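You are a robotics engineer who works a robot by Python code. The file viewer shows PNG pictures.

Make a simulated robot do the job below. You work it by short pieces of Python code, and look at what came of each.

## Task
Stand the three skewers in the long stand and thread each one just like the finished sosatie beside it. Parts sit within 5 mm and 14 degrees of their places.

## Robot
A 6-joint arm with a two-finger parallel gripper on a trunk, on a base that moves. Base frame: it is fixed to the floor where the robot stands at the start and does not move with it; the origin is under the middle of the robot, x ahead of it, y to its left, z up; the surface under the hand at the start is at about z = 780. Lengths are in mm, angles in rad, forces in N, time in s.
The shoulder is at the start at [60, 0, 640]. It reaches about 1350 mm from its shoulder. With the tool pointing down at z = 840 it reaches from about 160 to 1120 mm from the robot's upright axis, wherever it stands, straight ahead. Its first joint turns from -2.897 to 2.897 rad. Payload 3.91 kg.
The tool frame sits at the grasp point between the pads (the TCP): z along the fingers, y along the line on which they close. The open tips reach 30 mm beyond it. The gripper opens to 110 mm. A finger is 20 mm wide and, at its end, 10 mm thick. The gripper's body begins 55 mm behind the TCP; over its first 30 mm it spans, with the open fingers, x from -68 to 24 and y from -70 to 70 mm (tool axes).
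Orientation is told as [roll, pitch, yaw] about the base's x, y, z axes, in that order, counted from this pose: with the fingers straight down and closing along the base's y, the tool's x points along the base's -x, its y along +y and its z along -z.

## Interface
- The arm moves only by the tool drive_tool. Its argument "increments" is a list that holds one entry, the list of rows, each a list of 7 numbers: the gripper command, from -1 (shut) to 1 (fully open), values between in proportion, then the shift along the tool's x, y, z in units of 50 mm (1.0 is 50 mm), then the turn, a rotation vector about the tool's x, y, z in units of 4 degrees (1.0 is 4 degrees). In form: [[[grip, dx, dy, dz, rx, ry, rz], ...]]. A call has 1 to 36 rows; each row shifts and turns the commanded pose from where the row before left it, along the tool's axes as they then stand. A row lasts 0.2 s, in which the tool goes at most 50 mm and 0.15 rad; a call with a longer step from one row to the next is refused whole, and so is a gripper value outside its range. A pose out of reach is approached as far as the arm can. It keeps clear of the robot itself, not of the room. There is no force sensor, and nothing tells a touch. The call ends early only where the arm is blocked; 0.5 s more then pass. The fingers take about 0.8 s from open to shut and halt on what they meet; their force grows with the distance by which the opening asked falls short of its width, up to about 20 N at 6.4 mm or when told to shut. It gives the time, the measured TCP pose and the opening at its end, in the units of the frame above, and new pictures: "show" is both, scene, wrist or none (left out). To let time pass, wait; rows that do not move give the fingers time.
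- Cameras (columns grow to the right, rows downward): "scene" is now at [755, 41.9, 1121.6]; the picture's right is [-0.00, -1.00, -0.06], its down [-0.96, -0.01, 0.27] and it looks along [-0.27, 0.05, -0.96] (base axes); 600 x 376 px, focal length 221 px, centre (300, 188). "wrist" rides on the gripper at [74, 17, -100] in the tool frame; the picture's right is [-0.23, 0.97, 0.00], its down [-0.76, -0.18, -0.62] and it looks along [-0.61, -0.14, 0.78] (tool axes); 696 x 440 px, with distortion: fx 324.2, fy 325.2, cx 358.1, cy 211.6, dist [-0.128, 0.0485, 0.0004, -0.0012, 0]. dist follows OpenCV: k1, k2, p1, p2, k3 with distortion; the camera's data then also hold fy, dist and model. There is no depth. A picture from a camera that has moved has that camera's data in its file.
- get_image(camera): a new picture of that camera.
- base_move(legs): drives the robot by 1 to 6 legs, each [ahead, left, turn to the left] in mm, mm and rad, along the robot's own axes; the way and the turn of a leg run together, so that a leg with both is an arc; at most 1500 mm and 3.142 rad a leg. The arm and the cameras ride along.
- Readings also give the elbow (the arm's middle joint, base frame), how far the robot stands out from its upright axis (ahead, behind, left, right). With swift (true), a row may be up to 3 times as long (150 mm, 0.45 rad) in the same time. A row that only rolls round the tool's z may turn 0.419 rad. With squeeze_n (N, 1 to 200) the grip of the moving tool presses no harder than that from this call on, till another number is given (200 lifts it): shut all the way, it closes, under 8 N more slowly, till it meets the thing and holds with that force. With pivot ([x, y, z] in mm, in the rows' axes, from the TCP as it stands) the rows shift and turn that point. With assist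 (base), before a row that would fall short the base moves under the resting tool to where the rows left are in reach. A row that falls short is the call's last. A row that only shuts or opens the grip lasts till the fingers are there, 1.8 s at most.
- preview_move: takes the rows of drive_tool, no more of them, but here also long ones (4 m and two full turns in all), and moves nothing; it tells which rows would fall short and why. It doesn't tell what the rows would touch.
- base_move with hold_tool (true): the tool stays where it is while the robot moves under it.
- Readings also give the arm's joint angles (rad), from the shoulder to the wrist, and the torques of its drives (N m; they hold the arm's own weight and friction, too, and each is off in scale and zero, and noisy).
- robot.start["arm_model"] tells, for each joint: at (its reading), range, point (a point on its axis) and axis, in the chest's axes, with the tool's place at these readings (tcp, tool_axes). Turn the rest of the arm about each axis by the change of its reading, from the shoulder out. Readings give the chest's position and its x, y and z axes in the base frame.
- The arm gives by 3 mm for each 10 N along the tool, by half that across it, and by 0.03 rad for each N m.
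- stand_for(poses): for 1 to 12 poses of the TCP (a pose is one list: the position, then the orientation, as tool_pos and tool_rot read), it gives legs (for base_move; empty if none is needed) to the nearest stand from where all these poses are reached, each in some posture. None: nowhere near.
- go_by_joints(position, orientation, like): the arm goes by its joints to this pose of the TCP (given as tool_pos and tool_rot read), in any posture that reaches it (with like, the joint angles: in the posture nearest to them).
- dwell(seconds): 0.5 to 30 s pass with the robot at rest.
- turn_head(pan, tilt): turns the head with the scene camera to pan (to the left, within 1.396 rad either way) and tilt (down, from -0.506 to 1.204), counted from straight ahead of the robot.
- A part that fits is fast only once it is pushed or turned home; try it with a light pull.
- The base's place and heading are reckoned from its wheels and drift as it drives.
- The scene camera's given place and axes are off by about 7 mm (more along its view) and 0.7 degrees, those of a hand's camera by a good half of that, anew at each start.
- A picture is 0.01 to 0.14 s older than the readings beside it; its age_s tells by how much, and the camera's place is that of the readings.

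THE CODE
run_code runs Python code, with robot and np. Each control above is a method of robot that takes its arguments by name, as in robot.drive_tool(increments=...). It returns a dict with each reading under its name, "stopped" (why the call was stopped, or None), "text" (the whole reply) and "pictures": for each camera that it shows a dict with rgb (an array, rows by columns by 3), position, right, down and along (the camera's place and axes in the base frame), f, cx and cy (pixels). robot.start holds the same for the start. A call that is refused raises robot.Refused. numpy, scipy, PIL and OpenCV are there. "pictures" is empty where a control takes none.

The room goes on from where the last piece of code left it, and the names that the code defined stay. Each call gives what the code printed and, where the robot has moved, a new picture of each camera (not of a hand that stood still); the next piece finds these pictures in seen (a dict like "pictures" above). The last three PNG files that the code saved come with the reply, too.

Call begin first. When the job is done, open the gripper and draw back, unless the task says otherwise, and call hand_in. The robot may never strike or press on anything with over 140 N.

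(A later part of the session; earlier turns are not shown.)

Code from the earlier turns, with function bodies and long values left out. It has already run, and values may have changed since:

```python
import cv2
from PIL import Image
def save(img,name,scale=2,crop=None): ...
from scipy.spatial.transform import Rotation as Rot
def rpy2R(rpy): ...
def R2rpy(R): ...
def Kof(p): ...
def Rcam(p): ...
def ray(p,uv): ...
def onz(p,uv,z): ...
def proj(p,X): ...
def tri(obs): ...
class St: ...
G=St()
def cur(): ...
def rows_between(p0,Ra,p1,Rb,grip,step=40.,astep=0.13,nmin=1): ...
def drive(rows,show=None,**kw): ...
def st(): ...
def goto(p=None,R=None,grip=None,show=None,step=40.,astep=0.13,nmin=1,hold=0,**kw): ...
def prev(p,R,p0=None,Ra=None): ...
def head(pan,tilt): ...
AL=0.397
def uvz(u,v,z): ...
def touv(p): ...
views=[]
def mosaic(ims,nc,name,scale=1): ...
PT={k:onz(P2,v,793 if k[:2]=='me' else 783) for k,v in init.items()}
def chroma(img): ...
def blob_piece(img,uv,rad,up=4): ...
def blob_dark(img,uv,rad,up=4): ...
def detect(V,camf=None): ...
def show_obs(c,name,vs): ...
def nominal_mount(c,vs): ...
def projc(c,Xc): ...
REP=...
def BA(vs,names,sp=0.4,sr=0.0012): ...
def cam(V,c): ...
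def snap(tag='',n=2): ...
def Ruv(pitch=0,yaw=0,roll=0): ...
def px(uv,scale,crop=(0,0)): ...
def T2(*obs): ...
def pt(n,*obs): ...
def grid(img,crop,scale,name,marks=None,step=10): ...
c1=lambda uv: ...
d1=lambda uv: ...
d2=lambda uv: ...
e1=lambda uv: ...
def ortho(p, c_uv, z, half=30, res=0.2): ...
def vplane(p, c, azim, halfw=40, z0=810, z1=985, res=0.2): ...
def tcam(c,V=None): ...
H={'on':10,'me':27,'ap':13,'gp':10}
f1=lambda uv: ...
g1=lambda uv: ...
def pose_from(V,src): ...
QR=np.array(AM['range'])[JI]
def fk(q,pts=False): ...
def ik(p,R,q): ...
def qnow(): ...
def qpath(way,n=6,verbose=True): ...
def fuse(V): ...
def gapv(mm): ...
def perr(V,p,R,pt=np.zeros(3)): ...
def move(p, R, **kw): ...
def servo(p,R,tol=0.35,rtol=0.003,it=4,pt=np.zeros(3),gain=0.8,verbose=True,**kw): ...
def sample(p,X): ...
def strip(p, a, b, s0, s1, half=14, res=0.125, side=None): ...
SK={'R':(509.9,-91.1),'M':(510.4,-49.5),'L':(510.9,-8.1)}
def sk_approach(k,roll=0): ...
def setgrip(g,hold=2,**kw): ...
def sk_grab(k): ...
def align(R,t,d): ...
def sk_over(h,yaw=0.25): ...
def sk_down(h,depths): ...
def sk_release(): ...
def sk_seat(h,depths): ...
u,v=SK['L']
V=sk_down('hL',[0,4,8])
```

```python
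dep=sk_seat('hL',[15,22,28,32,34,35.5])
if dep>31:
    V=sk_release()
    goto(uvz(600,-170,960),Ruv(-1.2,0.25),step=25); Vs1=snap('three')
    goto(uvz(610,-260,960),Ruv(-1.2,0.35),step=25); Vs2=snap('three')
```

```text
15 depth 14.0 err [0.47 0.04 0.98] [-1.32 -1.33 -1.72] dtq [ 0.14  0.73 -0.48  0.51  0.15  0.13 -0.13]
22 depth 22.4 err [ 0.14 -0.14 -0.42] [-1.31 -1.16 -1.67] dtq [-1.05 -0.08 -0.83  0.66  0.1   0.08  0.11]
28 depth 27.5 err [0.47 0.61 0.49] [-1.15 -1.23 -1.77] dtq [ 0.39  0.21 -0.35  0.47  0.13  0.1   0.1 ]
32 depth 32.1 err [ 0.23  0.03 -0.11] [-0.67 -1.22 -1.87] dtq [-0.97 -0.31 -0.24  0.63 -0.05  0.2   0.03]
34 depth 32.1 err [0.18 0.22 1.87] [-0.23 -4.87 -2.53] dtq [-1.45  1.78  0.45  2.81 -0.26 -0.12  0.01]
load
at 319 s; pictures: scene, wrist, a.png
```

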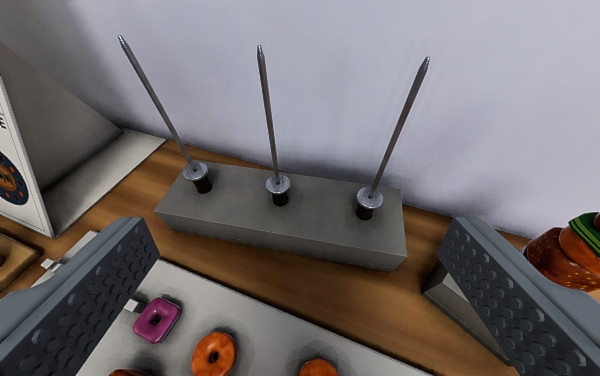

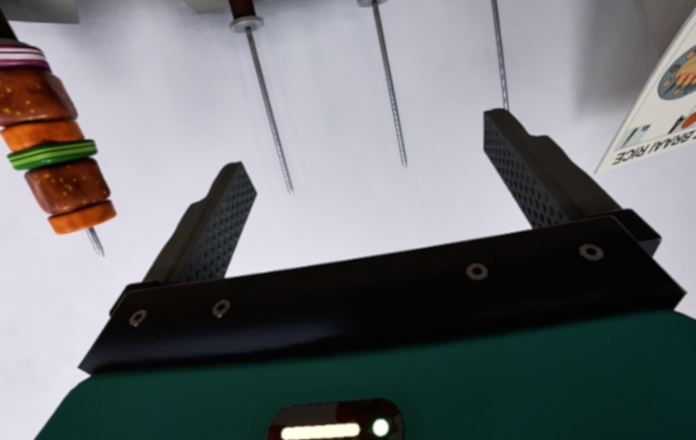

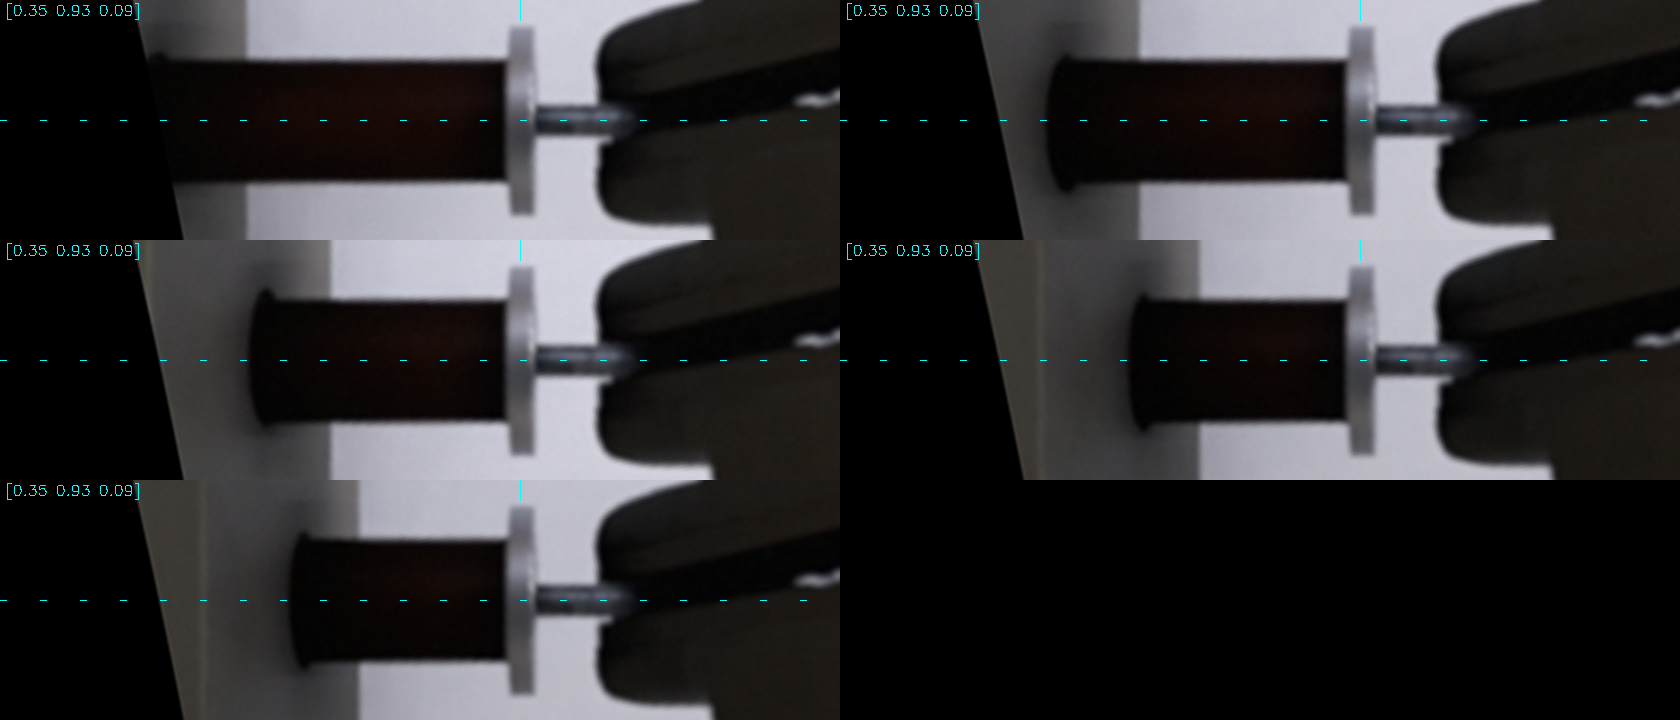

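```python
UP=np.array([0,0,1.])
def tipcrop(p,X,half=12,res=0.08):
    d=X-p['position'];d/=np.linalg.norm(d); n=np.cross(d,UP);n/=np.linalg.norm(n); w=np.cross(n,d)
    a=np.arange(-half,half,res)+res/2; A,B=np.meshgrid(a,-a)
    im=sample(p,X+A[...,None]*n+B[...,None]*w).copy(); c=im.shape[0]//2
    for dx,dy in((1,0),(-1,0),(0,1),(0,-1)): cv2.line(im,(c+dx*25,c+dy*25),(c+dx*60,c+dy*60),(0,255,255),1)
    return im
def find_tip(p,X,L=22,half=9,res=0.15):
    # blade seen against a plain ground: returns pixel of the tip
    d=X-p['position'];d/=np.linalg.norm(d); n=np.cross(d,UP);n/=np.linalg.norm(n)
    a=np.arange(-half,half,res)+res/2; zz=np.arange(8,-L,-res); A,Z=np.meshgrid(a,zz)
    P=X+A[...,None]*n+Z[...,None]*UP; uv=proj(p,P[::20,::20].reshape(-1,3)); H_,W_=p['rgb'].shape[:2]
    if uv.min()<0 or uv[:,0].max()>W_ or uv[:,1].max()>H_: return None
    g=sample(p,P).astype(float).mean(2); bg=np.median(np.c_[g[:,:8],g[:,-8:]],axis=1)[:,None]
    e=np.abs(g-bg); rows=zz<-8
    prof=e[rows].mean(0); k=int(4.4/res); c=np.convolve(prof,np.ones(k)/k,'same'); i=np.argmax(c)
    m=np.nonzero((prof>0.4*c[i])&(np.abs(np.arange(len(a))-i)<k*0.8))[0]; x=(a[m[0]]+a[m[-1]])/2
    col=e[:,np.abs(a-x)<1.0].mean(1); j=np.nonzero(col>0.3*c[i])[0][0]
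    return proj(p,X+x*n+zz[j]*UP)
TIP={k:np.r_[PT['h'+k][:2],976.] for k in 'LMR'}
ims=[]
for k in 'LMR':
    obs=[(p,find_tip(p,TIP[k])) for p in (cam(Vs1,'scene'),cam(Vs2,'scene'))]; obs=[o for o in obs if o[1] is not None]
    X,e=tri(obs); print(k,touv(X),touv(X-PT['h'+k]),e); TIP[k]=X
    ims+=[tipcrop(cam(V,c),X) for V in(Vs1,Vs2) for c in('scene','wrist')]
mosaic(ims,4,'a.png')
# ---- clearance model (counter frame u,v,z)
def box(x0,x1,y0,y1,z0,z1,d=4.):
    g=[np.linspace(a,b,max(2,int((b-a)/d)+2)) for a,b in((x0,x1),(y0,y1),(z0,z1))]
    P=np.stack(np.meshgrid(*g,indexing='ij'),-1); m=np.zeros(P.shape[:3],bool); m[[0,-1]]=1;m[:,[0,-1]]=1;m[:,:,[0,-1]]=1
    return P[m]
def handpts(gap):
    h=gap/2; F=[]
    for sg in(1,-1):
        for b in (box(-9.5,9.5,h,h+10.5,3,29.5,2),box(-10,10,h,h+15.5,-55,4,3),box(-16,16,h,h+15,-62,-48,5)):
            F.append(b*[1,sg,1]+[0,1,0])
    al=np.array([np.sin(.53),0,np.cos(.53)]);up=np.array([-np.cos(.53),0,np.sin(.53)])
    b=box(-16,14,-33,33,-75,0,5); hd=np.array([-57.4,0,-32.4])+b[:,:1]*up+b[:,1:2]*np.array([0,1,0])+b[:,2:]*al
    hd=np.r_[hd,box(-109,-60,-33,33,-150,-90,6)]
    t=np.linspace(0,2*np.pi,60); wr=np.array([[62*np.cos(a),62*np.sin(a),z] for a in t for z in range(-110,-280,-10)])
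    return {'finger':np.vstack(F),'body':np.r_[box(-40,24,-58,58,-110,-55,4),wr],'head':hd,'wcam':box(55,99,-2,40,-125,-88,5)}
PY={'on1':-1,'on2':-8,'on3':-4,'gp1':10,'gp2':-2,'gp3':-4,'me1':0,'me2':-2,'me3':-26,'me4':47,'me5':-5,'me6':1}
H={'on':10.,'me':27.,'ap':13.,'gp':10.};WID={'on':31.5,'me':31.,'ap':33.,'gp':32.}
ZT=788.7
left=set(k for k in PT if k[0]!='h'); stack={k:[] for k in 'LMR'}
def sdbox(P,c,yaw,hx,hy,z0,z1,r=0):
    d=P[:,:2]-c[:2]; x=d@[np.cos(yaw),np.sin(yaw)];y=d@[-np.sin(yaw),np.cos(yaw)]
    q=np.c_[np.abs(x)-hx+r,np.abs(y)-hy+r]; s2=np.linalg.norm(np.maximum(q,0),axis=1)+np.minimum(q.max(1),0)-r
    q=np.c_[s2,np.maximum(P[:,2]-z1,z0-P[:,2])]
    return np.linalg.norm(np.maximum(q,0),axis=1)+np.minimum(q.max(1),0)
def obstacles(skip=()):
    O={'wall':lambda P:799.5+0.012*(P[:,1]+400)-P[:,0],'stand':lambda P:sdbox(P,np.array([727,-195.]),0.1517,39.5,129,700,824.5),
       'small':lambda P:sdbox(P,np.array([712,-412.5]),-0.45,40,40,700,824.5),'sample':lambda P:np.minimum(sdbox(P,np.array([712,-412.5]),0,21,21,850,955,21),sdbox(P,np.array([712,-412.5]),0,3,3,850,976,3)),
       'card':lambda P:np.maximum(51-P[:,1],(613+(P[:,2]-783)*0.58-P[:,0])*0.86),'parsley':lambda P:sdbox(P,np.array([520,90.]),0,80,45,700,880),
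       'rest1':lambda P:sdbox(P,np.array([588,-51.]),0,4.5,60,700,807),'rest2':lambda P:sdbox(P,np.array([479,-50.]),0,4.5,60,700,803)}
    for k in left:
        w=WID[k[:2]]/2+.3
        O[k]=lambda P,k=k,w=w:sdbox(P,touv(PT[k]),np.radians(PY.get(k,0)),w,w,700,ZT+H[k[:2]],w if k[:2]=='ap' else 5)
    for k in 'LMR':
        O['sk'+k]=lambda P,k=k:sdbox(P,touv(TIP[k]),0,2.5,2.5,700,977,2.5)
        if stack[k]: O['st'+k]=lambda P,k=k:sdbox(P,touv((TIP[k]+PT['h'+k])/2),0,22,22,850,853+sum(H[n[:2]] for n in stack[k]),22)
    return {k:f for k,f in O.items() if k not in skip}
def clear(p,R,gap,skip=(),n=3):
    out=[];O=obstacles(skip)
    for part,Q in handpts(gap).items():
        P=touv(p+Q@R.T)
        for k,f in O.items(): out.append((round(float(f(P).min()),1),part,k))
        if part!='finger': out.append((round(float(P[:,2].min()-ZT),1),part,'tray'))
    return sorted(out)[:n]
def Rhand(mode,psi):
    # psi: heading in the counter frame; the hand leans back from it
    return Ruv(-np.radians(30),psi) if mode==1 else Ruv(np.radians(26),psi+np.pi)
def inhand(mode,kind):
    # bottom centre of the piece and its up axis, in the tool frame
    R=Rhand(mode,0); fw=uvz(1,0,0); corner=np.array([9.5 if mode==1 else -9.5,1.0,29.5])
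    hc,df={'on':(1.2,4.),'gp':(1.2,3.),'ap':(1.5,3.5),'me':(3.,2.5)}[kind]
    return corner+R.T@(fw*df-UP*hc), R.T@UP
for k in sorted(left):
    for mode in(1,2):
        B,_=inhand(mode,k[:2]); res=[]
        for a in ((0,90,-90) if k[:2]!='ap' else (0,30,-30,60,-60,90,-90)):
            psi=np.radians(PY.get(k,0)+a); R=Rhand(mode,psi); p=np.r_[PT[k][:2],ZT]-R@B
            res.append((PY.get(k,0)+a,)+clear(p,R,WID[k[:2]]+9,(k,),1)[0])
        print(k,mode,res)
```

```text
L [ 714.45 -105.71  974.64] [  1.14   0.57 150.34] [array([-0. , -0.5]), array([0.1, 0.5])]
M [ 727.3  -194.32  975.01] [  0.33   0.71 150.98] [array([ 0. , -0.2]), array([0. , 0.2])]
Traceback (most recent call last):
  File "code36", line 25, in <module>
    X,e=tri(obs); print(k,touv(X),touv(X-PT['h'+k]),e); TIP[k]=X
        ~~~^^^^^
  File "code2", line 32, in tri
    X=np.linalg.solve(A,b)
numpy.linalg.LinAlgError: Singular matrix
at 319 s; pictures: none, as the robot has not moved
```

```python
p=cam(Vs2,'scene'); TIP['R']=onz(p,find_tip(p,TIP['R']),974.9); print(touv(TIP['R']),touv(TIP['R']-PT['hR']))
mosaic([tipcrop(cam(V,c),TIP[k]) for k in 'LMR' for V in(Vs1,Vs2) for c in('scene','wrist')],4,'a.png')
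def box(x0,x1,y0,y1,z0,z1,d=4.):
    g=[np.linspace(a,b,max(2,int((b-a)/d)+2)) for a,b in((x0,x1),(y0,y1),(z0,z1))]
    P=np.stack(np.meshgrid(*g,indexing='ij'),-1); m=np.zeros(P.shape[:3],bool); m[[0,-1]]=1;m[:,[0,-1]]=1;m[:,:,[0,-1]]=1
    return P[m]
def handpts(gap):
    h=gap/2; F=[]
    for sg in(1,-1):
        for b in (box(-9.5,9.5,h,h+10.5,3,29.5,2),box(-10,10,h,h+15.5,-55,4,3),box(-16,16,h,h+15,-62,-48,5)):
            F.append(b*[1,sg,1]+[0,1,0])
    al=np.array([np.sin(.53),0,np.cos(.53)]);up=np.array([-np.cos(.53),0,np.sin(.53)])
    b=box(-16,14,-33,33,-75,0,5); hd=np.array([-57.4,0,-32.4])+b[:,:1]*up+b[:,1:2]*np.array([0,1,0])+b[:,2:]*al
    hd=np.r_[hd,box(-109,-60,-33,33,-150,-90,6)]
    t=np.linspace(0,2*np.pi,60); wr=np.array([[62*np.cos(a),62*np.sin(a),z] for a in t for z in range(-110,-280,-10)])
    return {'finger':np.vstack(F),'body':np.r_[box(-40,24,-58,58,-110,-55,4),wr],'head':hd,'wcam':box(55,99,-2,40,-125,-88,5)}
PY={'on1':-1,'on2':-8,'on3':-4,'gp1':10,'gp2':-2,'gp3':-4,'me1':0,'me2':-2,'me3':-26,'me4':47,'me5':-5,'me6':1}
H={'on':10.,'me':27.,'ap':13.,'gp':10.};WID={'on':31.5,'me':31.,'ap':33.,'gp':32.}
ZT=788.7
left=set(k for k in PT if k[0]!='h'); stack={k:[] for k in 'LMR'}
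def sdbox(P,c,yaw,hx,hy,z0,z1,r=0):
    d=P[:,:2]-c[:2]; x=d@[np.cos(yaw),np.sin(yaw)];y=d@[-np.sin(yaw),np.cos(yaw)]
    q=np.c_[np.abs(x)-hx+r,np.abs(y)-hy+r]; s2=np.linalg.norm(np.maximum(q,0),axis=1)+np.minimum(q.max(1),0)-r
    q=np.c_[s2,np.maximum(P[:,2]-z1,z0-P[:,2])]
    return np.linalg.norm(np.maximum(q,0),axis=1)+np.minimum(q.max(1),0)
def obstacles(skip=()):
    O={'wall':lambda P:799.5+0.012*(P[:,1]+400)-P[:,0],'stand':lambda P:sdbox(P,np.array([727,-195.]),0.1517,39.5,129,700,824.5),
       'small':lambda P:sdbox(P,np.array([712,-412.5]),-0.45,40,40,700,824.5),'sample':lambda P:np.minimum(sdbox(P,np.array([712,-412.5]),0,21,21,850,955,21),sdbox(P,np.array([712,-412.5]),0,3,3,850,976,3)),
       'card':lambda P:np.maximum(51-P[:,1],(613+(P[:,2]-783)*0.58-P[:,0])*0.86),'parsley':lambda P:sdbox(P,np.array([520,90.]),0,80,45,700,880),
       'rest1':lambda P:sdbox(P,np.array([588,-51.]),0,4.5,60,700,807),'rest2':lambda P:sdbox(P,np.array([479,-50.]),0,4.5,60,700,803)}
    for k in left:
        w=WID[k[:2]]/2+.3
        O[k]=lambda P,k=k,w=w:sdbox(P,touv(PT[k]),np.radians(PY.get(k,0)),w,w,700,ZT+H[k[:2]],w if k[:2]=='ap' else 5)
    for k in 'LMR':
        O['sk'+k]=lambda P,k=k:sdbox(P,touv(TIP[k]),0,2.5,2.5,700,976,2.5)
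        if stack[k]: O['st'+k]=lambda P,k=k:sdbox(P,touv((TIP[k]+PT['h'+k])/2),0,22,22,850,853+sum(H[n[:2]] for n in stack[k]),22)
    return {k:f for k,f in O.items() if k not in skip}
def clear(p,R,gap,skip=(),n=3):
    out=[];O=obstacles(skip)
    for part,Q in handpts(gap).items():
        P=touv(p+Q@R.T)
        for k,f in O.items(): out.append((round(float(f(P).min()),1),part,k))
        if part!='finger': out.append((round(float(P[:,2].min()-ZT),1),part,'tray'))
    return sorted(out)[:n]
def Rhand(mode,psi):
    return Ruv(-np.radians(30),psi) if mode==1 else Ruv(np.radians(26),psi+np.pi)
def inhand(mode,kind):
    R=Rhand(mode,0); fw=uvz(1,0,0); corner=np.array([9.5 if mode==1 else -9.5,1.0,29.5])
    hc,df={'on':(1.2,4.),'gp':(1.2,3.),'ap':(1.5,3.5),'me':(3.,2.5)}[kind]
    return corner+R.T@(fw*df-UP*hc), R.T@UP
print(touv(Rhand(1,0)[:,2]),touv(Rhand(2,0)[:,2]),touv(Rhand(2,0)[:,0]))
for k in sorted(left):
    for mode in(1,2):
        B,_=inhand(mode,k[:2]); res=[]
        for a in ((0,90,-90) if k[:2]!='ap' else (0,30,-30,60,-60,90,-90)):
            psi=np.radians(PY.get(k,0)+a); R=Rhand(mode,psi); p=np.r_[PT[k][:2],ZT]-R@B
            res.append('%d:%.0f %s/%s'%((PY.get(k,0)+a,)+clear(p,R,WID[k[:2]]+9,(k,),1)[0]))
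        print(k,mode,res)
SPIN=[8.7,26,None,-29.6,-12.5,None]; KINDS=['on','me','ap','gp','me','ap']
for k in 'LMR':
    z=853
    for i,kind in enumerate(KINDS):
        mode=2 if i<3 else 1; B,_=inhand(mode,kind); R=Rhand(mode,np.radians(SPIN[i] if SPIN[i] is not None else 15 if mode==2 else 5))
        print(k,kind,clear(np.r_[TIP[k][:2],z]-R@B,R,42,(),4),clear(np.r_[TIP[k][:2],930]-R@B,R,42,('sk'+k,),1)); z+=H[kind]
```

```text
[ 741.1  -283.09  974.9 ] [  0.85   0.79 150.77]
[ 0.5   0.   -0.87] [ 0.44  0.   -0.9 ] [0.9  0.   0.44]
ap1 1 ['0:8 finger/me1', '30:5 finger/me1', '-30:-4 finger/me2', '60:-3 finger/me2', '-60:-7 finger/me2', '90:-4 finger/me2', '-90:-4 finger/me2']
ap1 2 ['0:2 head/me6', '30:-1 head/me3', '-30:-3 finger/me2', '60:-2 head/me3', '-60:-6 finger/me2', '90:-4 finger/me2', '-90:-4 finger/me2']
ap2 1 ['0:-6 finger/gp1', '30:-3 finger/me3', '-30:-3 finger/gp1', '60:-1 finger/me3', '-60:2 finger/gp1', '90:2 finger/me3', '-90:-4 finger/me3']
ap2 2 ['0:-6 finger/gp1', '30:-2 head/me4', '-30:-4 finger/gp1', '60:-1 finger/me3', '-60:-2 head/me2', '90:2 finger/me3', '-90:-3 finger/me3']
ap3 1 ['0:3 finger/gp1', '30:2 finger/gp1', '-30:6 finger/gp1', '60:6 finger/gp1', '-60:10 finger/ap4', '90:10 finger/ap4', '-90:10 finger/ap4']
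ap3 2 ['0:3 finger/gp1', '30:1 finger/gp1', '-30:-2 head/me4', '60:6 finger/gp1', '-60:-2 head/me4', '90:10 finger/ap4', '-90:10 head/me3']
ap4 1 ['0:17 finger/on2', '30:16 finger/on2', '-30:13 finger/me4', '60:10 finger/on3', '-60:9 finger/ap3', '90:10 finger/on3', '-90:10 finger/on3']
ap4 2 ['0:16 head/on3', '30:14 head/gp3', '-30:12 head/ap6', '60:10 finger/on3', '-60:1 head/me4', '90:10 finger/on3', '-90:-2 head/me4']
ap5 1 ['0:-6 finger/ap6', '30:-5 finger/ap6', '-30:-2 finger/ap6', '60:6 finger/ap6', '-60:10 finger/ap6', '90:10 finger/me4', '-90:16 finger/ap6']
ap5 2 ['0:-6 finger/ap6', '30:-5 finger/ap6', '-30:-3 finger/ap6', '60:7 finger/ap6', '-60:1 head/me6', '90:12 finger/me4', '-90:-2 head/me6']
ap6 1 ['0:-6 finger/ap5', '30:-5 finger/ap5', '-30:-0 finger/ap5', '60:4 finger/ap5', '-60:6 finger/me4', '90:6 finger/me4', '-90:1 finger/me4']
ap6 2 ['0:-6 finger/ap5', '30:-6 finger/ap5', '-30:0 finger/ap5', '60:3 finger/ap5', '-60:6 finger/me4', '90:6 finger/me4', '-90:1 finger/me4']
gp1 1 ['10:-4 finger/ap2', '100:-1 finger/me4', '-80:-4 finger/me4']
gp1 2 ['10:-5 finger/ap2', '100:-1 finger/me4', '-80:-3 finger/me4']
gp2 1 ['-2:18 finger/ap3', '88:2 finger/on2', '-92:2 finger/on2']
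gp2 2 ['-2:14 head/ap4', '88:2 finger/on2', '-92:2 finger/on2']
gp3 1 ['-4:11 finger/on3', '86:21 finger/on2', '-94:22 finger/on2']
gp3 2 ['-4:11 finger/on3', '86:22 finger/on2', '-94:16 head/on3']
me1 1 ['0:6 finger/me2', '90:2 finger/on1', '-90:2 finger/on1']
me1 2 ['0:3 head/me5', '90:2 finger/on1', '-90:2 finger/on1']
me2 1 ['-2:0 finger/me3', '88:-3 finger/ap1', '-92:-2 finger/ap1']
me2 2 ['-2:0 finger/me3', '88:-3 finger/ap1', '-92:-2 finger/ap1']
me3 1 ['-26:-2 finger/me2', '64:5 finger/ap2', '-116:5 finger/ap2']
me3 2 ['-26:-1 finger/me2', '64:5 finger/ap2', '-116:4 head/me1']
me4 1 ['47:2 finger/gp1', '137:3 finger/me3', '-43:-2 finger/me3']
me4 2 ['47:1 finger/gp1', '137:3 finger/me3', '-43:-1 finger/me3']
me5 1 ['-5:8 finger/rest2', '85:10 finger/me1', '-95:8 finger/me1']
me5 2 ['-5:8 finger/me6', '85:4 head/me6', '-95:8 finger/me1']
me6 1 ['1:8 finger/me5', '91:8 finger/me2', '-89:9 finger/me2']
me6 2 ['1:8 finger/me5', '91:8 finger/me2', '-89:4 head/me5']
on1 1 ['-1:-4 finger/rest1', '89:-3 finger/me1', '-91:2 finger/me1']
on1 2 ['-1:-4 finger/rest1', '89:-3 finger/me1', '-91:2 finger/me1']
on2 1 ['-8:15 finger/ap4', '82:2 finger/gp2', '-98:3 finger/gp2']
on2 2 ['-8:14 head/gp3', '82:2 finger/gp2', '-98:3 finger/gp2']
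on3 1 ['-4:10 finger/ap6', '86:10 finger/ap4', '-94:10 finger/ap4']
on3 2 ['-4:10 finger/ap6', '86:10 finger/ap4', '-94:2 head/me4']
L on [(8.5, 'body', 'skL'), (12.1, 'wcam', 'skL'), (18.5, 'finger', 'skL'), (29.7, 'finger', 'stand')] [(40.8, 'wcam', 'wall')]
L me [(7.0, 'body', 'skL'), (18.5, 'finger', 'skL'), (24.0, 'wcam', 'skL'), (25.8, 'body', 'skM')] [(32.2, 'wcam', 'wall')]
L ap [(10.1, 'body', 'skL'), (18.5, 'finger', 'skL'), (29.9, 'body', 'skM'), (37.1, 'wcam', 'wall')] [(37.1, 'wcam', 'wall')]
L gp [(16.3, 'head', 'skL'), (18.5, 'finger', 'skL'), (22.7, 'body', 'skL'), (38.2, 'head', 'wall')] [(38.2, 'head', 'wall')]
L me [(18.5, 'finger', 'skL'), (27.8, 'head', 'skL'), (32.6, 'body', 'skL'), (42.5, 'head', 'wall')] [(42.5, 'head', 'wall')]
L ap [(18.5, 'finger', 'skL'), (46.0, 'head', 'wall'), (50.6, 'finger', 'skM'), (52.9, 'head', 'skL')] [(46.0, 'head', 'wall')]
M on [(8.5, 'body', 'skM'), (12.1, 'wcam', 'skM'), (18.5, 'finger', 'skM'), (26.9, 'wcam', 'wall')] [(26.9, 'wcam', 'wall')]
M me [(7.0, 'body', 'skM'), (18.3, 'wcam', 'wall'), (18.5, 'finger', 'skM'), (24.0, 'wcam', 'skM')] [(18.3, 'wcam', 'wall')]
M ap [(10.1, 'body', 'skM'), (18.5, 'finger', 'skM'), (23.2, 'wcam', 'wall'), (30.4, 'body', 'skR')] [(23.2, 'wcam', 'wall')]
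M gp [(11.2, 'body', 'skL'), (16.3, 'head', 'skM'), (18.5, 'finger', 'skM'), (22.7, 'body', 'skM')] [(24.1, 'body', 'skL')]
M me [(18.5, 'finger', 'skM'), (27.8, 'head', 'skM'), (28.6, 'head', 'wall'), (30.0, 'body', 'skL')] [(28.6, 'head', 'wall')]
M ap [(18.5, 'finger', 'skM'), (32.1, 'head', 'wall'), (50.4, 'finger', 'skL'), (50.9, 'finger', 'skR')] [(32.1, 'head', 'wall')]
R on [(8.5, 'body', 'skR'), (12.0, 'wcam', 'wall'), (12.1, 'wcam', 'skR'), (18.5, 'finger', 'skR')] [(12.0, 'wcam', 'wall')]
R me [(3.4, 'wcam', 'wall'), (7.0, 'body', 'skR'), (18.5, 'finger', 'skR'), (24.0, 'wcam', 'skR')] [(3.4, 'wcam', 'wall')]
R ap [(8.3, 'wcam', 'wall'), (10.1, 'body', 'skR'), (18.5, 'finger', 'skR'), (34.4, 'body', 'skM')] [(8.3, 'wcam', 'wall')]
R gp [(9.4, 'head', 'wall'), (10.9, 'body', 'skM'), (16.3, 'head', 'skR'), (18.5, 'finger', 'skR')] [(9.4, 'head', 'wall')]
R me [(13.7, 'head', 'wall'), (18.5, 'finger', 'skR'), (27.8, 'head', 'skR'), (29.7, 'body', 'skM')] [(13.7, 'head', 'wall')]
R ap [(17.2, 'head', 'wall'), (18.5, 'finger', 'skR'), (43.8, 'finger', 'wall'), (50.6, 'finger', 'skM')] [(17.2, 'head', 'wall')]
at 319 s; pictures: a.png
```

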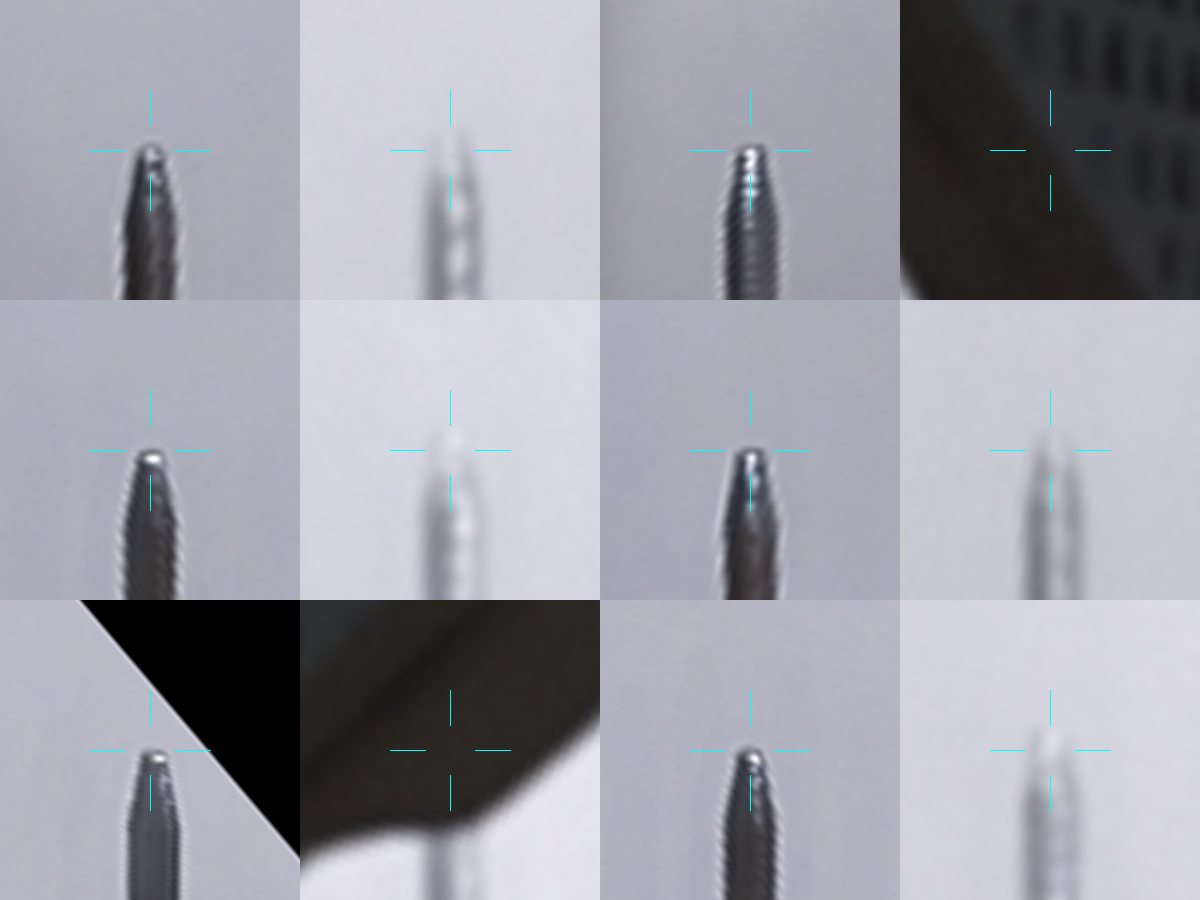

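```python
for k in TIP: TIP[k][2]=975.3
_hp=handpts
def handpts(gap):
    d=_hp(gap); W=d['wcam']; W=W.copy()
    lim=83+np.clip(-92-W[:,2],-4,20)*0.8; W[:,0]=np.minimum(W[:,0],lim+1); d['wcam']=W; return d
TH={1:30,2:28}
def Rhand(mode,psi):
    return Ruv(-np.radians(TH[1]),psi) if mode==1 else Ruv(np.radians(TH[2]),psi+np.pi)
def pathclear(way,gap,skip=(),n=6):
    p0,Ra=G.cp-G.bp,G.cR; worst=(1e9,)
    for p,R in way:
        rv=Rot.from_matrix(Ra.T@R).as_rotvec()
        for t in np.arange(1,n+1)/n:
            worst=min(worst,clear(p0+(p-p0)*t,Ra@Rot.from_rotvec(rv*t).as_matrix(),gap,skip,1)[0])
        p0,Ra=p,R
    Q=qpath(way,n,False); marg=min((Q-QR[:,0]).min(),(QR[:,1]-Q).min())
    return worst,round(float(marg),2),round(float(np.abs(Q[:,4]).min()),2)
def travel(way,gap,skip=(),need=8,step=35,astep=0.12):
    w=pathclear(way,gap,skip); print('path',w)
    if w[0][0]<need or w[1]<0.03 or w[2]<0.2: raise RuntimeError('path not clear')
    for p,R in way: move(p,R,step=step,astep=astep)
HOME=uvz(520,-260,1010)
G.mode=1
def setmode(mode):
    if mode==G.mode: return
    G.bp[:]=0;G.br[:]=0
    yaws=[0.2,1.4,2.6,np.pi+0.35]
    if mode==1: yaws=yaws[::-1]
    travel([(HOME,G.cR)]+[(HOME,Ruv(0,y)) for y in yaws],110,need=15)
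    G.mode=mode
def options(k,mode):
    B,_=inhand(mode,k[:2]); res=[]
    for a in ((0,90,-90) if k[:2]!='ap' else range(-90,91,15)):
        a=PY.get(k,0)+a; R=Rhand(mode,np.radians(a)); p=np.r_[PT[k][:2],ZT]-R@B
        if mode==2 and np.radians(a)+AL-np.arctan2(p[1]-205*R[1,2],p[0]-205*R[0,2]-60)<0.2: continue
        c=clear(p,R,WID[k[:2]]+9,(k,),1)[0]; res.append((min(c[0],9)-abs(a)/60,a,c))
    return sorted(res)[::-1]
def approach(k,mode,a=None):
    setmode(mode); o=options(k,mode); print(k,o[:2]); a=o[0][1] if a is None else a
    kind=k[:2]; G.k=k; G.psi=a
    B,U=inhand(mode,kind); G.B0=B;G.U0=U; R=Rhand(mode,np.radians(a)); c=np.r_[PT[k][:2],ZT]; G.Rp=R
    G.bp[:]=0;G.br[:]=0; gap=WID[kind]+9; G.grip=gapv(gap)
    h=touv(G.cp); mid=uvz(min(touv(c)[0],560),touv(c)[1],950)-R@B
    travel([(mid,R),(c+[0,0,45]-R@B,R)],gap)
    V=servo(c+[0,0,40]-R@B,R,pt=B,it=1,tol=0.5,rtol=0.006,verbose=False)
    V0=V
    move(c+[0,0,12]-R@B,R,step=12)
    V=servo(c+[0,0,4]-R@B,R,pt=B,it=1,tol=0.6,rtol=0.015,step=5,verbose=False)
    V=servo(c-R@B,R,pt=B,it=2,tol=0.8,rtol=0.02,step=3,verbose=False)
    print('err',touv(perr(V,c-R@B,R,B)[0]),'tq',V['tq'])
    return V
goto(uvz(540,-260,1000),step=25); goto(HOME,Ruv(-0.3,0.2))
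V=approach('on3',2)
```

```text
path ((147.8, 'finger', 'skM'), -0.96, 1.23)
Traceback (most recent call last):
  File "code38", line 54, in <module>
    V=approach('on3',2)
  File "code38", line 40, in approach
    setmode(mode); o=options(k,mode); print(k,o[:2]); a=o[0][1] if a is None else a
    ~~~~~~~^^^^^^
  File "code38", line 30, in setmode
    travel([(HOME,G.cR)]+[(HOME,Ruv(0,y)) for y in yaws],110,need=15)
    ~~~~~~^^^^^^^^^^^^^^^^^^^^^^^^^^^^^^^^^^^^^^^^^^^^^^^^^^^^^^^^^^^
  File "code38", line 21, in travel
    if w[0][0]<need or w[1]<0.03 or w[2]<0.2: raise RuntimeError('path not clear')
                                              ^^^^^^^^^^^^^^^^^^^^^^^^^^^^^^^^^^^^
RuntimeError: path not clear
at 323 s; pictures: scene, wrist
```

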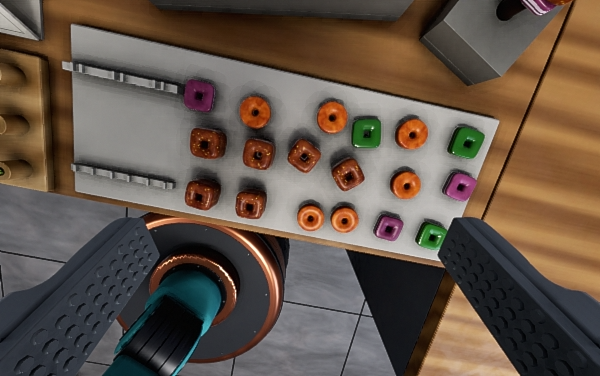

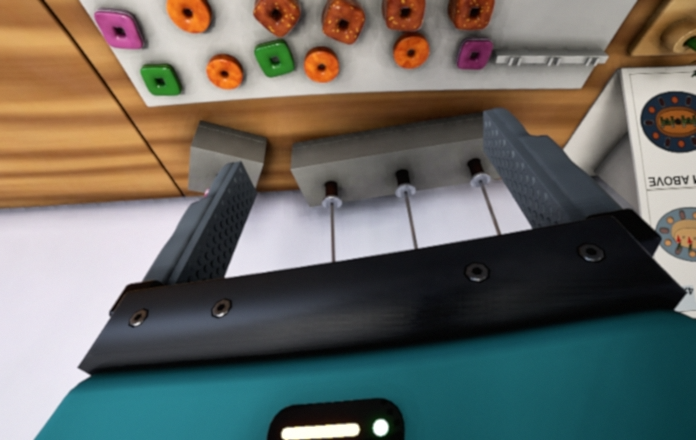

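```python
def setmode(mode):
    if mode==G.mode: return
    G.bp[:]=0;G.br[:]=0
    yaws=[0.0,-0.9,-1.9,0.35-np.pi]
    if mode==1: yaws=yaws[::-1]
    travel([(HOME,G.cR)]+[(HOME,Ruv(0,y)) for y in yaws],110,need=15)
    G.mode=mode
V=approach('on3',2)
```

```text
path ((145.9, 'finger', 'skM'), 0.55, 1.23)
on3 [(8.933333333333334, -4, (10.3, 'finger', 'ap6')), (7.566666666666666, 86, (10.3, 'finger', 'ap4'))]
path ((34.8, 'finger', 'ap6'), 0.41, 0.83)
err [0.32 0.29 0.37] tq [-0.2, -14.34, -0.25, -18.44, 0.31, -0.14, 0.0]
at 340 s; pictures: scene, wrist
```

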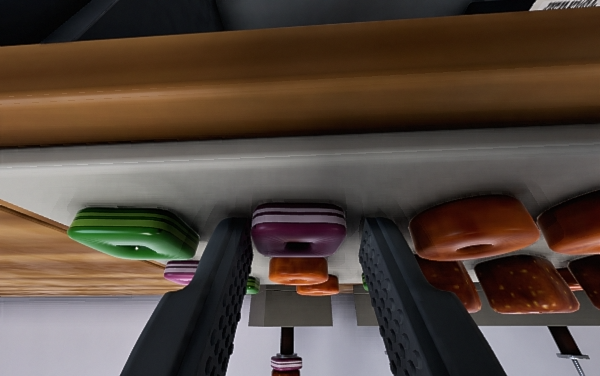

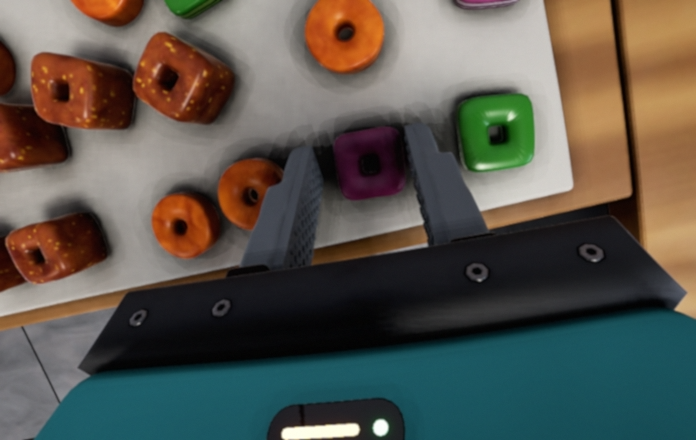

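```python
def ring(B,U,kind,h,r=None,R=None):
    e2=np.array([0,1.,0]);e2=e2-U*(e2@U);e2/=np.linalg.norm(e2);e1=np.cross(e2,U)
    t=np.linspace(0,2*np.pi,65); w=(WID[kind]/2 if r is None else r); n=2 if kind=='ap' else 6
    rr=w/(np.abs(np.cos(t))**n+np.abs(np.sin(t))**n)**(1/n)
    return B+U*h+(rr*np.cos(t))[:,None]*e1+(rr*np.sin(t))[:,None]*e2
def overlay(V,B,U,kind,name=None,extra=None,fingers=True):
    ims=[]
    for c in('scene','wrist'):
        p=tcam(c,V); h=H[kind]; g=V['gap']/2
        marks=[proj(p,ring(B,U,kind,h-1.5)),proj(p,ring(B,U,kind,h-1,4)),proj(p,ring(B,U,kind,1.5))]
        if fingers: marks+=[proj(p,np.array([[-9.3,1+sg*g,15],[-9.3,1+sg*g,28.7],[9.3,1+sg*g,28.7],[9.3,1+sg*g,15]])) for sg in(1,-1)]
        if extra is not None: marks+=[proj(p,e) for e in extra]
        cx,cy=proj(p,B+U*h/2).astype(int); r=90 if c=='scene' else 75; cy=int(np.clip(cy,r,p['rgb'].shape[0]-r))
        ims.append(grid(p['rgb'],(cx-r,cy-r,cx+r,cy+r),4 if c=='scene' else 4.8,None,marks))
    M=np.hstack(ims)
    if name: Image.fromarray(M).save(name)
    return M
Bt=V['R'].T@(np.r_[PT['on3'][:2],ZT]-V['p']); print(Bt,G.B0,V['gap'],V['head'])
overlay(V,Bt,G.U0,'on','a.png');
```

```text
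[-6.97  1.31 32.62] [-6.53  1.   32.44] 40.7 [0.0, 0.529]
at 340 s; pictures: a.png
```

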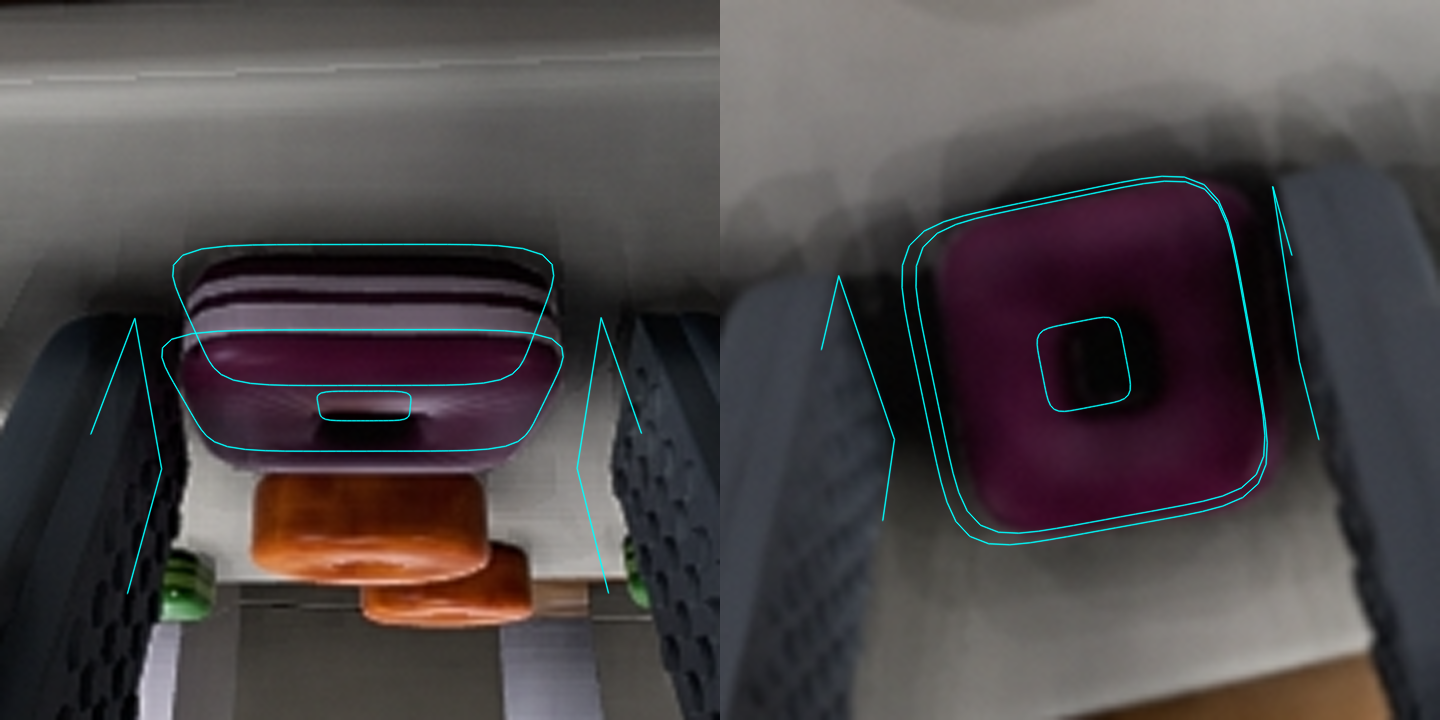

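```python
for V_ in views[:12:3]+views[-45::3]+views[-8:]:
    Rw=Rcam(V_['wrist'])@REP['wrist'][1].T; pw=V_['wrist']['position']-Rw@REP['wrist'][0]
    print(V_['tag'],V_['head'],V_['R'].T@(V_['pm']-V_['p']),Rot.from_matrix(V_['R'].T@V_['Rm']).as_rotvec()*1000,'|',V_['R'].T@(pw-V_['p']),Rot.from_matrix(V_['R'].T@Rw).as_rotvec()*1000)
mosaic([V_['scene']['rgb'][170:330,200:400] for V_ in views[-8:]],4,'a.png',2)
```

```text
cal0 [0.0, 0.529] [-0.53  0.03 -0.55] [ 0.68  0.79 -0.53] | [ 0.15 -0.55 -0.56] [ 0.06 -0.42  1.19]
cal3 [0.0, 0.529] [ 0.15  0.4  -0.25] [-0.54  0.    0.02] | [ 0.92  0.58 -0.57] [-1.05  0.79  0.66]
cal6 [0.0, 0.529] [-0.51  0.25  0.39] [-0.43 -0.36  0.9 ] | [-0.11  0.25  0.47] [0.09 0.58 1.  ]
cal9 [0.0, 0.529] [ 1.11 -0.61 -0.02] [ 1.28 -1.42 -0.22] | [-0.47  0.24  0.72] [ 0.5   0.05 -0.64]
servo [0.0, 0.529] [0.35 0.49 0.7 ] [ 2.08 -0.47  0.21] | [-1.05  0.7   0.42] [ 0.42 -1.03 -0.89]
servo [0.0, 0.529] [ 0.78 -0.65  0.11] [0.12 0.29 0.41] | [-0.78 -0.6  -0.25] [-0.2   0.06  0.17]
servo [0.0, 0.529] [ 1.3  -0.77 -0.58] [ 2.04 -0.71  0.81] | [0.35 0.01 0.6 ] [-0.29 -0.15  0.44]
ins [0.0, 0.529] [-0.39 -0.77 -0.21] [0.12 1.19 0.77] | [-0.24 -0.62  0.07] [ 0.05 -0.58 -0.68]
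ins [0.0, 0.529] [-0.23 -1.15 -0.33] [-0.72 -0.65 -0.34] | [-1.17 -0.02 -0.11] [-0.32  0.13 -0.08]
ins [0.0, 0.529] [ 1.53 -1.44 -0.3 ] [2.24 1.42 0.44] | [-0.75 -1.48  0.34] [ 0.73 -1.57  0.97]
servo [0.0, 0.529] [ 0.25 -1.43 -0.34] [-1.15 -0.2   0.21] | [0.58 0.24 0.77] [-0.13  0.39  0.34]
lifted [0.0, 0.529] [-0.8  -1.22  0.02] [ 0.58  0.91 -0.69] | [ 0.15  0.61 -0.81] [-0.43 -1.56 -0.1 ]
servo [0.0, 0.529] [ 0.64 -0.55  0.04] [-1.79 -0.34  0.12] | [-0.36 -0.14 -0.03] [-1.82  0.72 -0.11]
servo [0.0, 0.529] [ 0.85 -0.37 -1.22] [-1.76 -0.46  0.03] | [-1.16 -0.02  1.03] [ 0.36 -0.15 -1.38]
ins [0.0, 0.529] [-0.13 -0.08 -0.97] [-1.73  0.41 -0.05] | [-0.55 -0.6  -0.08] [-0.73 -0.87 -1.24]
ins [0.0, 0.529] [ 0.37 -0.48  0.93] [-2.52 -0.54 -0.5 ] | [ 0.94 -0.08  0.72] [-0.6  -0.19 -0.8 ]
ins [0.0, 0.529] [ 0.53 -0.64 -0.15] [-1.68 -0.93 -0.34] | [-0.28 -1.16 -0.77] [ 0.59 -0.13  0.91]
three [0.0, 0.529] [ 0.21 -0.16  0.42] [-1.92  1.39  0.03] | [-0.01 -0.28 -0.15] [ 0.96 -0.73  0.02]
servo [0.0, 0.529] [ 0.56 -0.04 -0.29] [-0.01  1.15  0.53] | [ 0.44  0.38 -0.33] [-0.74 -0.85 -0.31]
released [0.0, 0.529] [0.54 0.89 0.05] [-0.2  -0.24  0.4 ] | [-1.15  0.05 -0.61] [ 0.43  1.03 -0.63]
three [0.0, 0.529] [ 0.33 -0.46 -1.22] [-2.53  0.29 -0.52] | [-0.29 -0.53  0.56] [ 0.77 -1.01 -0.46]
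three [0.0, 0.529] [ 0.21 -0.16  0.42] [-1.92  1.39  0.03] | [-0.01 -0.28 -0.15] [ 0.96 -0.73  0.02]
servo [0.0, 0.529] [-0.43 -0.15 -0.79] [-0.31 -0.12  0.03] | [0.9  0.24 0.4 ] [1.   1.64 0.92]
servo [0.0, 0.529] [ 0.78 -0.47 -1.04] [-0.32 -0.31 -0.08] | [-0.27 -0.28 -0.1 ] [1.42 0.98 0.3 ]
servo [0.0, 0.529] [ 0.56 -0.04 -0.29] [-0.01  1.15  0.53] | [ 0.44  0.38 -0.33] [-0.74 -0.85 -0.31]
servo [0.0, 0.529] [ 0.06 -1.04 -0.88] [0.13 1.05 0.48] | [-0.71 -1.38 -0.73] [-0.31 -1.65  0.47]
servo [0.0, 0.529] [-0.13  0.64  0.73] [-1.03  0.83  0.81] | [1.06 0.43 0.14] [-0.52 -0.94  0.58]
at 340 s; pictures: a.png
```

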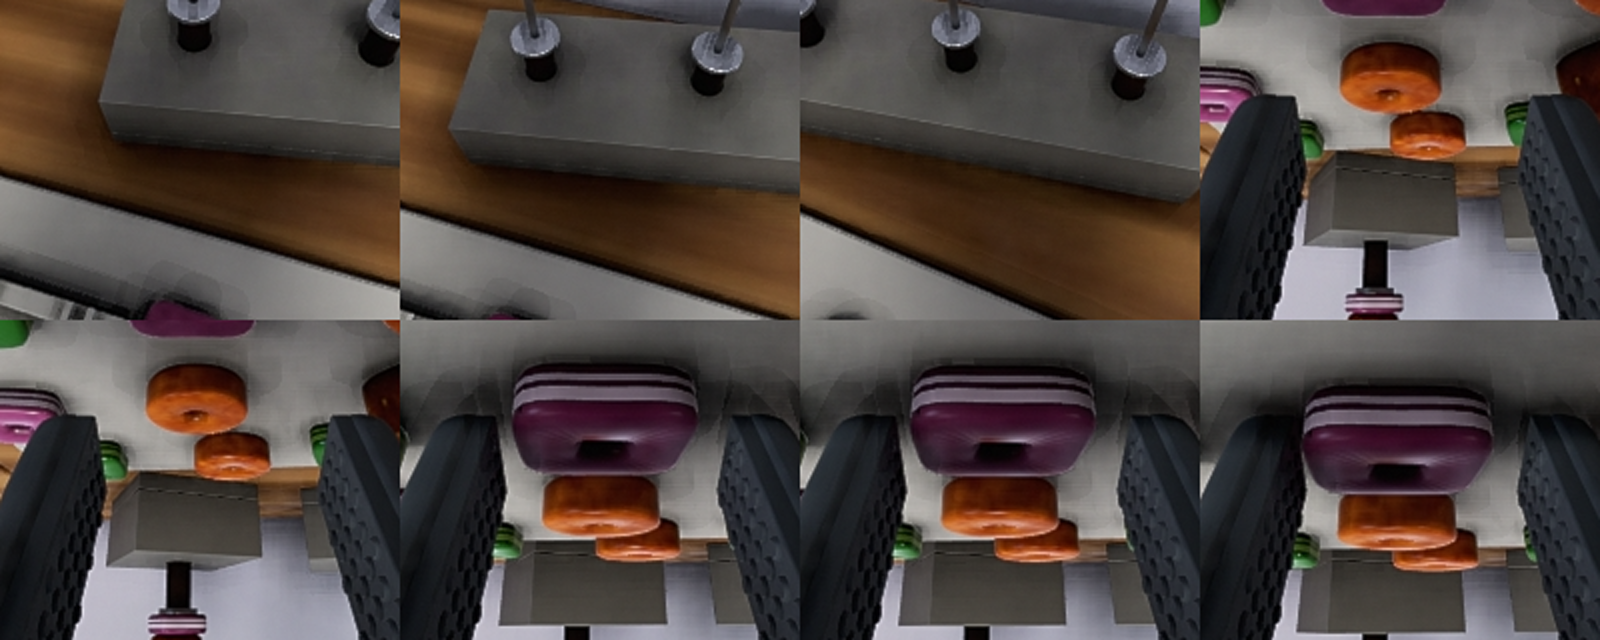

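```python
def finger_shift(V,ref):
    out=[]
    for c,boxes in(('scene',[(110,235,150,290),(450,235,490,290)]),('wrist',[(205,185,240,240),(500,135,545,190)])):
        for x0,y0,x1,y1 in boxes:
            f=lambda im:cv2.Laplacian(cv2.GaussianBlur(im.astype(np.float32).mean(2),(0,0),1),cv2.CV_32F)
            T=f(ref[c]['rgb'])[y0:y1,x0:x1]; I=f(V[c]['rgb'])[y0-12:y1+12,x0-12:x1+12]
            r=cv2.matchTemplate(I,T,cv2.TM_CCOEFF_NORMED); j=np.unravel_index(r.argmax(),r.shape); out.append((int(j[1]-12),int(j[0]-12)))
    return out
for i,V_ in enumerate(views[:22]):
    e={'scene':[],'wrist':[]}
    for c,k,uv,a in V_.get('obs',[]): e[c].append(uv-proj(cam(V_,c),PT[k]))
    print(i,V_['tag'],V_['q'],[np.round(np.median(e[c],0),1) if e[c] else None for c in e],finger_shift(V_,views[0]))
mosaic([views[i]['scene']['rgb'][200:300,100:500] for i in range(12)],3,'a.png',1.5)
```

```text
0 cal0 [0.073, -0.051, 0.0, 1.609, -0.002, 1.585, -0.469] [array([-0.2, -0.1]), array([-0. ,  0.1])] [(0, 0), (0, 0), (0, 0), (0, 0)]
1 cal1 [0.122, -0.073, 0.0, 1.761, 0.159, 1.199, -0.56] [array([-0.1, -0.1]), array([-0.1,  0.4])] [(0, 0), (0, 0), (0, 0), (6, 2)]
2 cal2 [0.279, -0.26, 0.0, 1.998, 0.358, 1.03, -0.806] [array([-0. , -0.1]), array([-0.1,  0.1])] [(0, 0), (0, 0), (1, -3), (-1, 2)]
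3 cal3 [-0.024, -0.201, 0.0, 1.934, 0.0, 1.414, -0.374] [array([-0.1, -0.1]), array([-0.,  0.])] [(0, 0), (0, 0), (0, 0), (0, 0)]
4 cal4 [0.258, -0.024, 0.0, 1.728, -0.003, 1.442, -1.154] [array([ 0.1, -0. ]), array([-0.2, -0.7])] [(-1, -1), (2, -1), (0, 0), (0, -1)]
5 cal5 [0.105, -0.04, 0.0, 1.674, 0.0, 1.511, -1.798] [array([ 0.1, -0.2]), array([ 0.2, -1.2])] [(1, -3), (5, -3), (0, 1), (4, 2)]
6 cal6 [0.106, -0.115, 0.0, 1.751, -0.002, 1.508, -2.904] [array([0.2, 0.1]), array([ 1.4, -1.6])] [(6, -2), (8, -3), (-12, -12), (4, 2)]
7 cal7 [0.119, -0.07, 0.0, 1.702, 0.0, 1.51, 0.686] [array([-0. ,  0.2]), array([1.2, 0.9])] [(5, 2), (-5, -12), (1, -2), (-5, -6)]
8 cal8 [0.141, -0.098, 0.0, 1.731, 0.002, 1.51, 1.862] [array([0.1, 0.1]), array([2.3, 0.1])] [(9, 1), (7, 1), (1, -1), (10, 4)]
9 cal9 [-0.052, -0.03, 0.0, 1.733, -0.003, 1.44, -0.339] [array([-0.2, -0.1]), array([0. , 0.2])] [(0, 0), (0, 0), (0, 0), (0, 0)]
10 cal10 [0.136, -0.087, 0.0, 1.876, -0.096, 1.529, -0.515] [array([ 0.1, -0. ]), array([-0.1,  0.1])] [(0, 0), (0, 0), (0, 0), (0, 0)]
11 cal11 [0.295, -0.117, 0.0, 1.857, 0.428, 1.386, -0.806] [array([-0.3,  0. ]), array([ 0.4, -0.2])] [(1, -1), (0, -1), (0, 0), (6, 2)]
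12 sample1 [0.372, -0.028, 0.0, 1.993, 0.913, 0.719, -1.337] [array([0.2, 0.4]), array([-0.3,  1.1])] [(0, 0), (0, 0), (-9, -12), (-1, 2)]
13 sample2 [0.417, -0.007, 0.0, 2.15, 1.822, 0.813, -2.152] [array([ 0.4, -0.5]), None] [(4, 9), (3, 4), (-9, -12), (3, 9)]
14 sk1 [-0.26, -0.346, 0.0, 2.105, 0.047, 1.089, -0.147] [array([-0.1,  0. ]), array([ 0.1, -0.1])] [(0, 0), (0, 0), (0, -1), (-1, 1)]
15 sk2 [-0.258, -0.321, 0.0, 2.218, 0.052, 0.949, -0.155] [array([0.2, 0.3]), array([-0.7, -0.6])] [(0, 0), (0, 0), (0, 0), (0, 1)]
16 sk3 [-0.255, -0.326, 0.0, 2.199, 0.003, 1.271, -0.136] [array([2.8, 0.2]), array([-0.2, -1.5])] [(0, 0), (0, 0), (0, 0), (0, 0)]
17 top [-0.009, -0.339, 0.0, 2.185, 0.267, 0.815, -0.524] [array([ 0.1, -0. ]), array([-0. ,  0.5])] [(0, 0), (0, 0), (1, -2), (-1, 2)]
18 top [0.243, -0.225, 0.0, 2.105, 0.408, 0.864, -0.843] [array([0.1, 0.1]), array([-0.2,  0.1])] [(0, 0), (-1, -1), (1, -2), (-1, 2)]
19 top [0.426, -0.089, 0.0, 1.976, 0.48, 0.932, -1.047] [array([0.1, 0. ]), array([-0.2, -0. ])] [(0, 0), (0, 0), (1, -2), (-1, 2)]
20 card1 [-0.26, -0.604, 0.0, 2.241, 0.148, 0.719, -0.204] [array([-0.2, -0. ]), array([0.1, 0.2])] [(0, 0), (-4, -6), (-9, -12), (5, 1)]
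21 card2 [0.396, -0.386, 0.0, 2.255, 0.956, 1.175, -1.639] [array([-0. , -0.1]), array([0.1, 0.3])] [(1, -2), (3, 2), (-9, -12), (-1, 2)]
at 340 s; pictures: a.png
```

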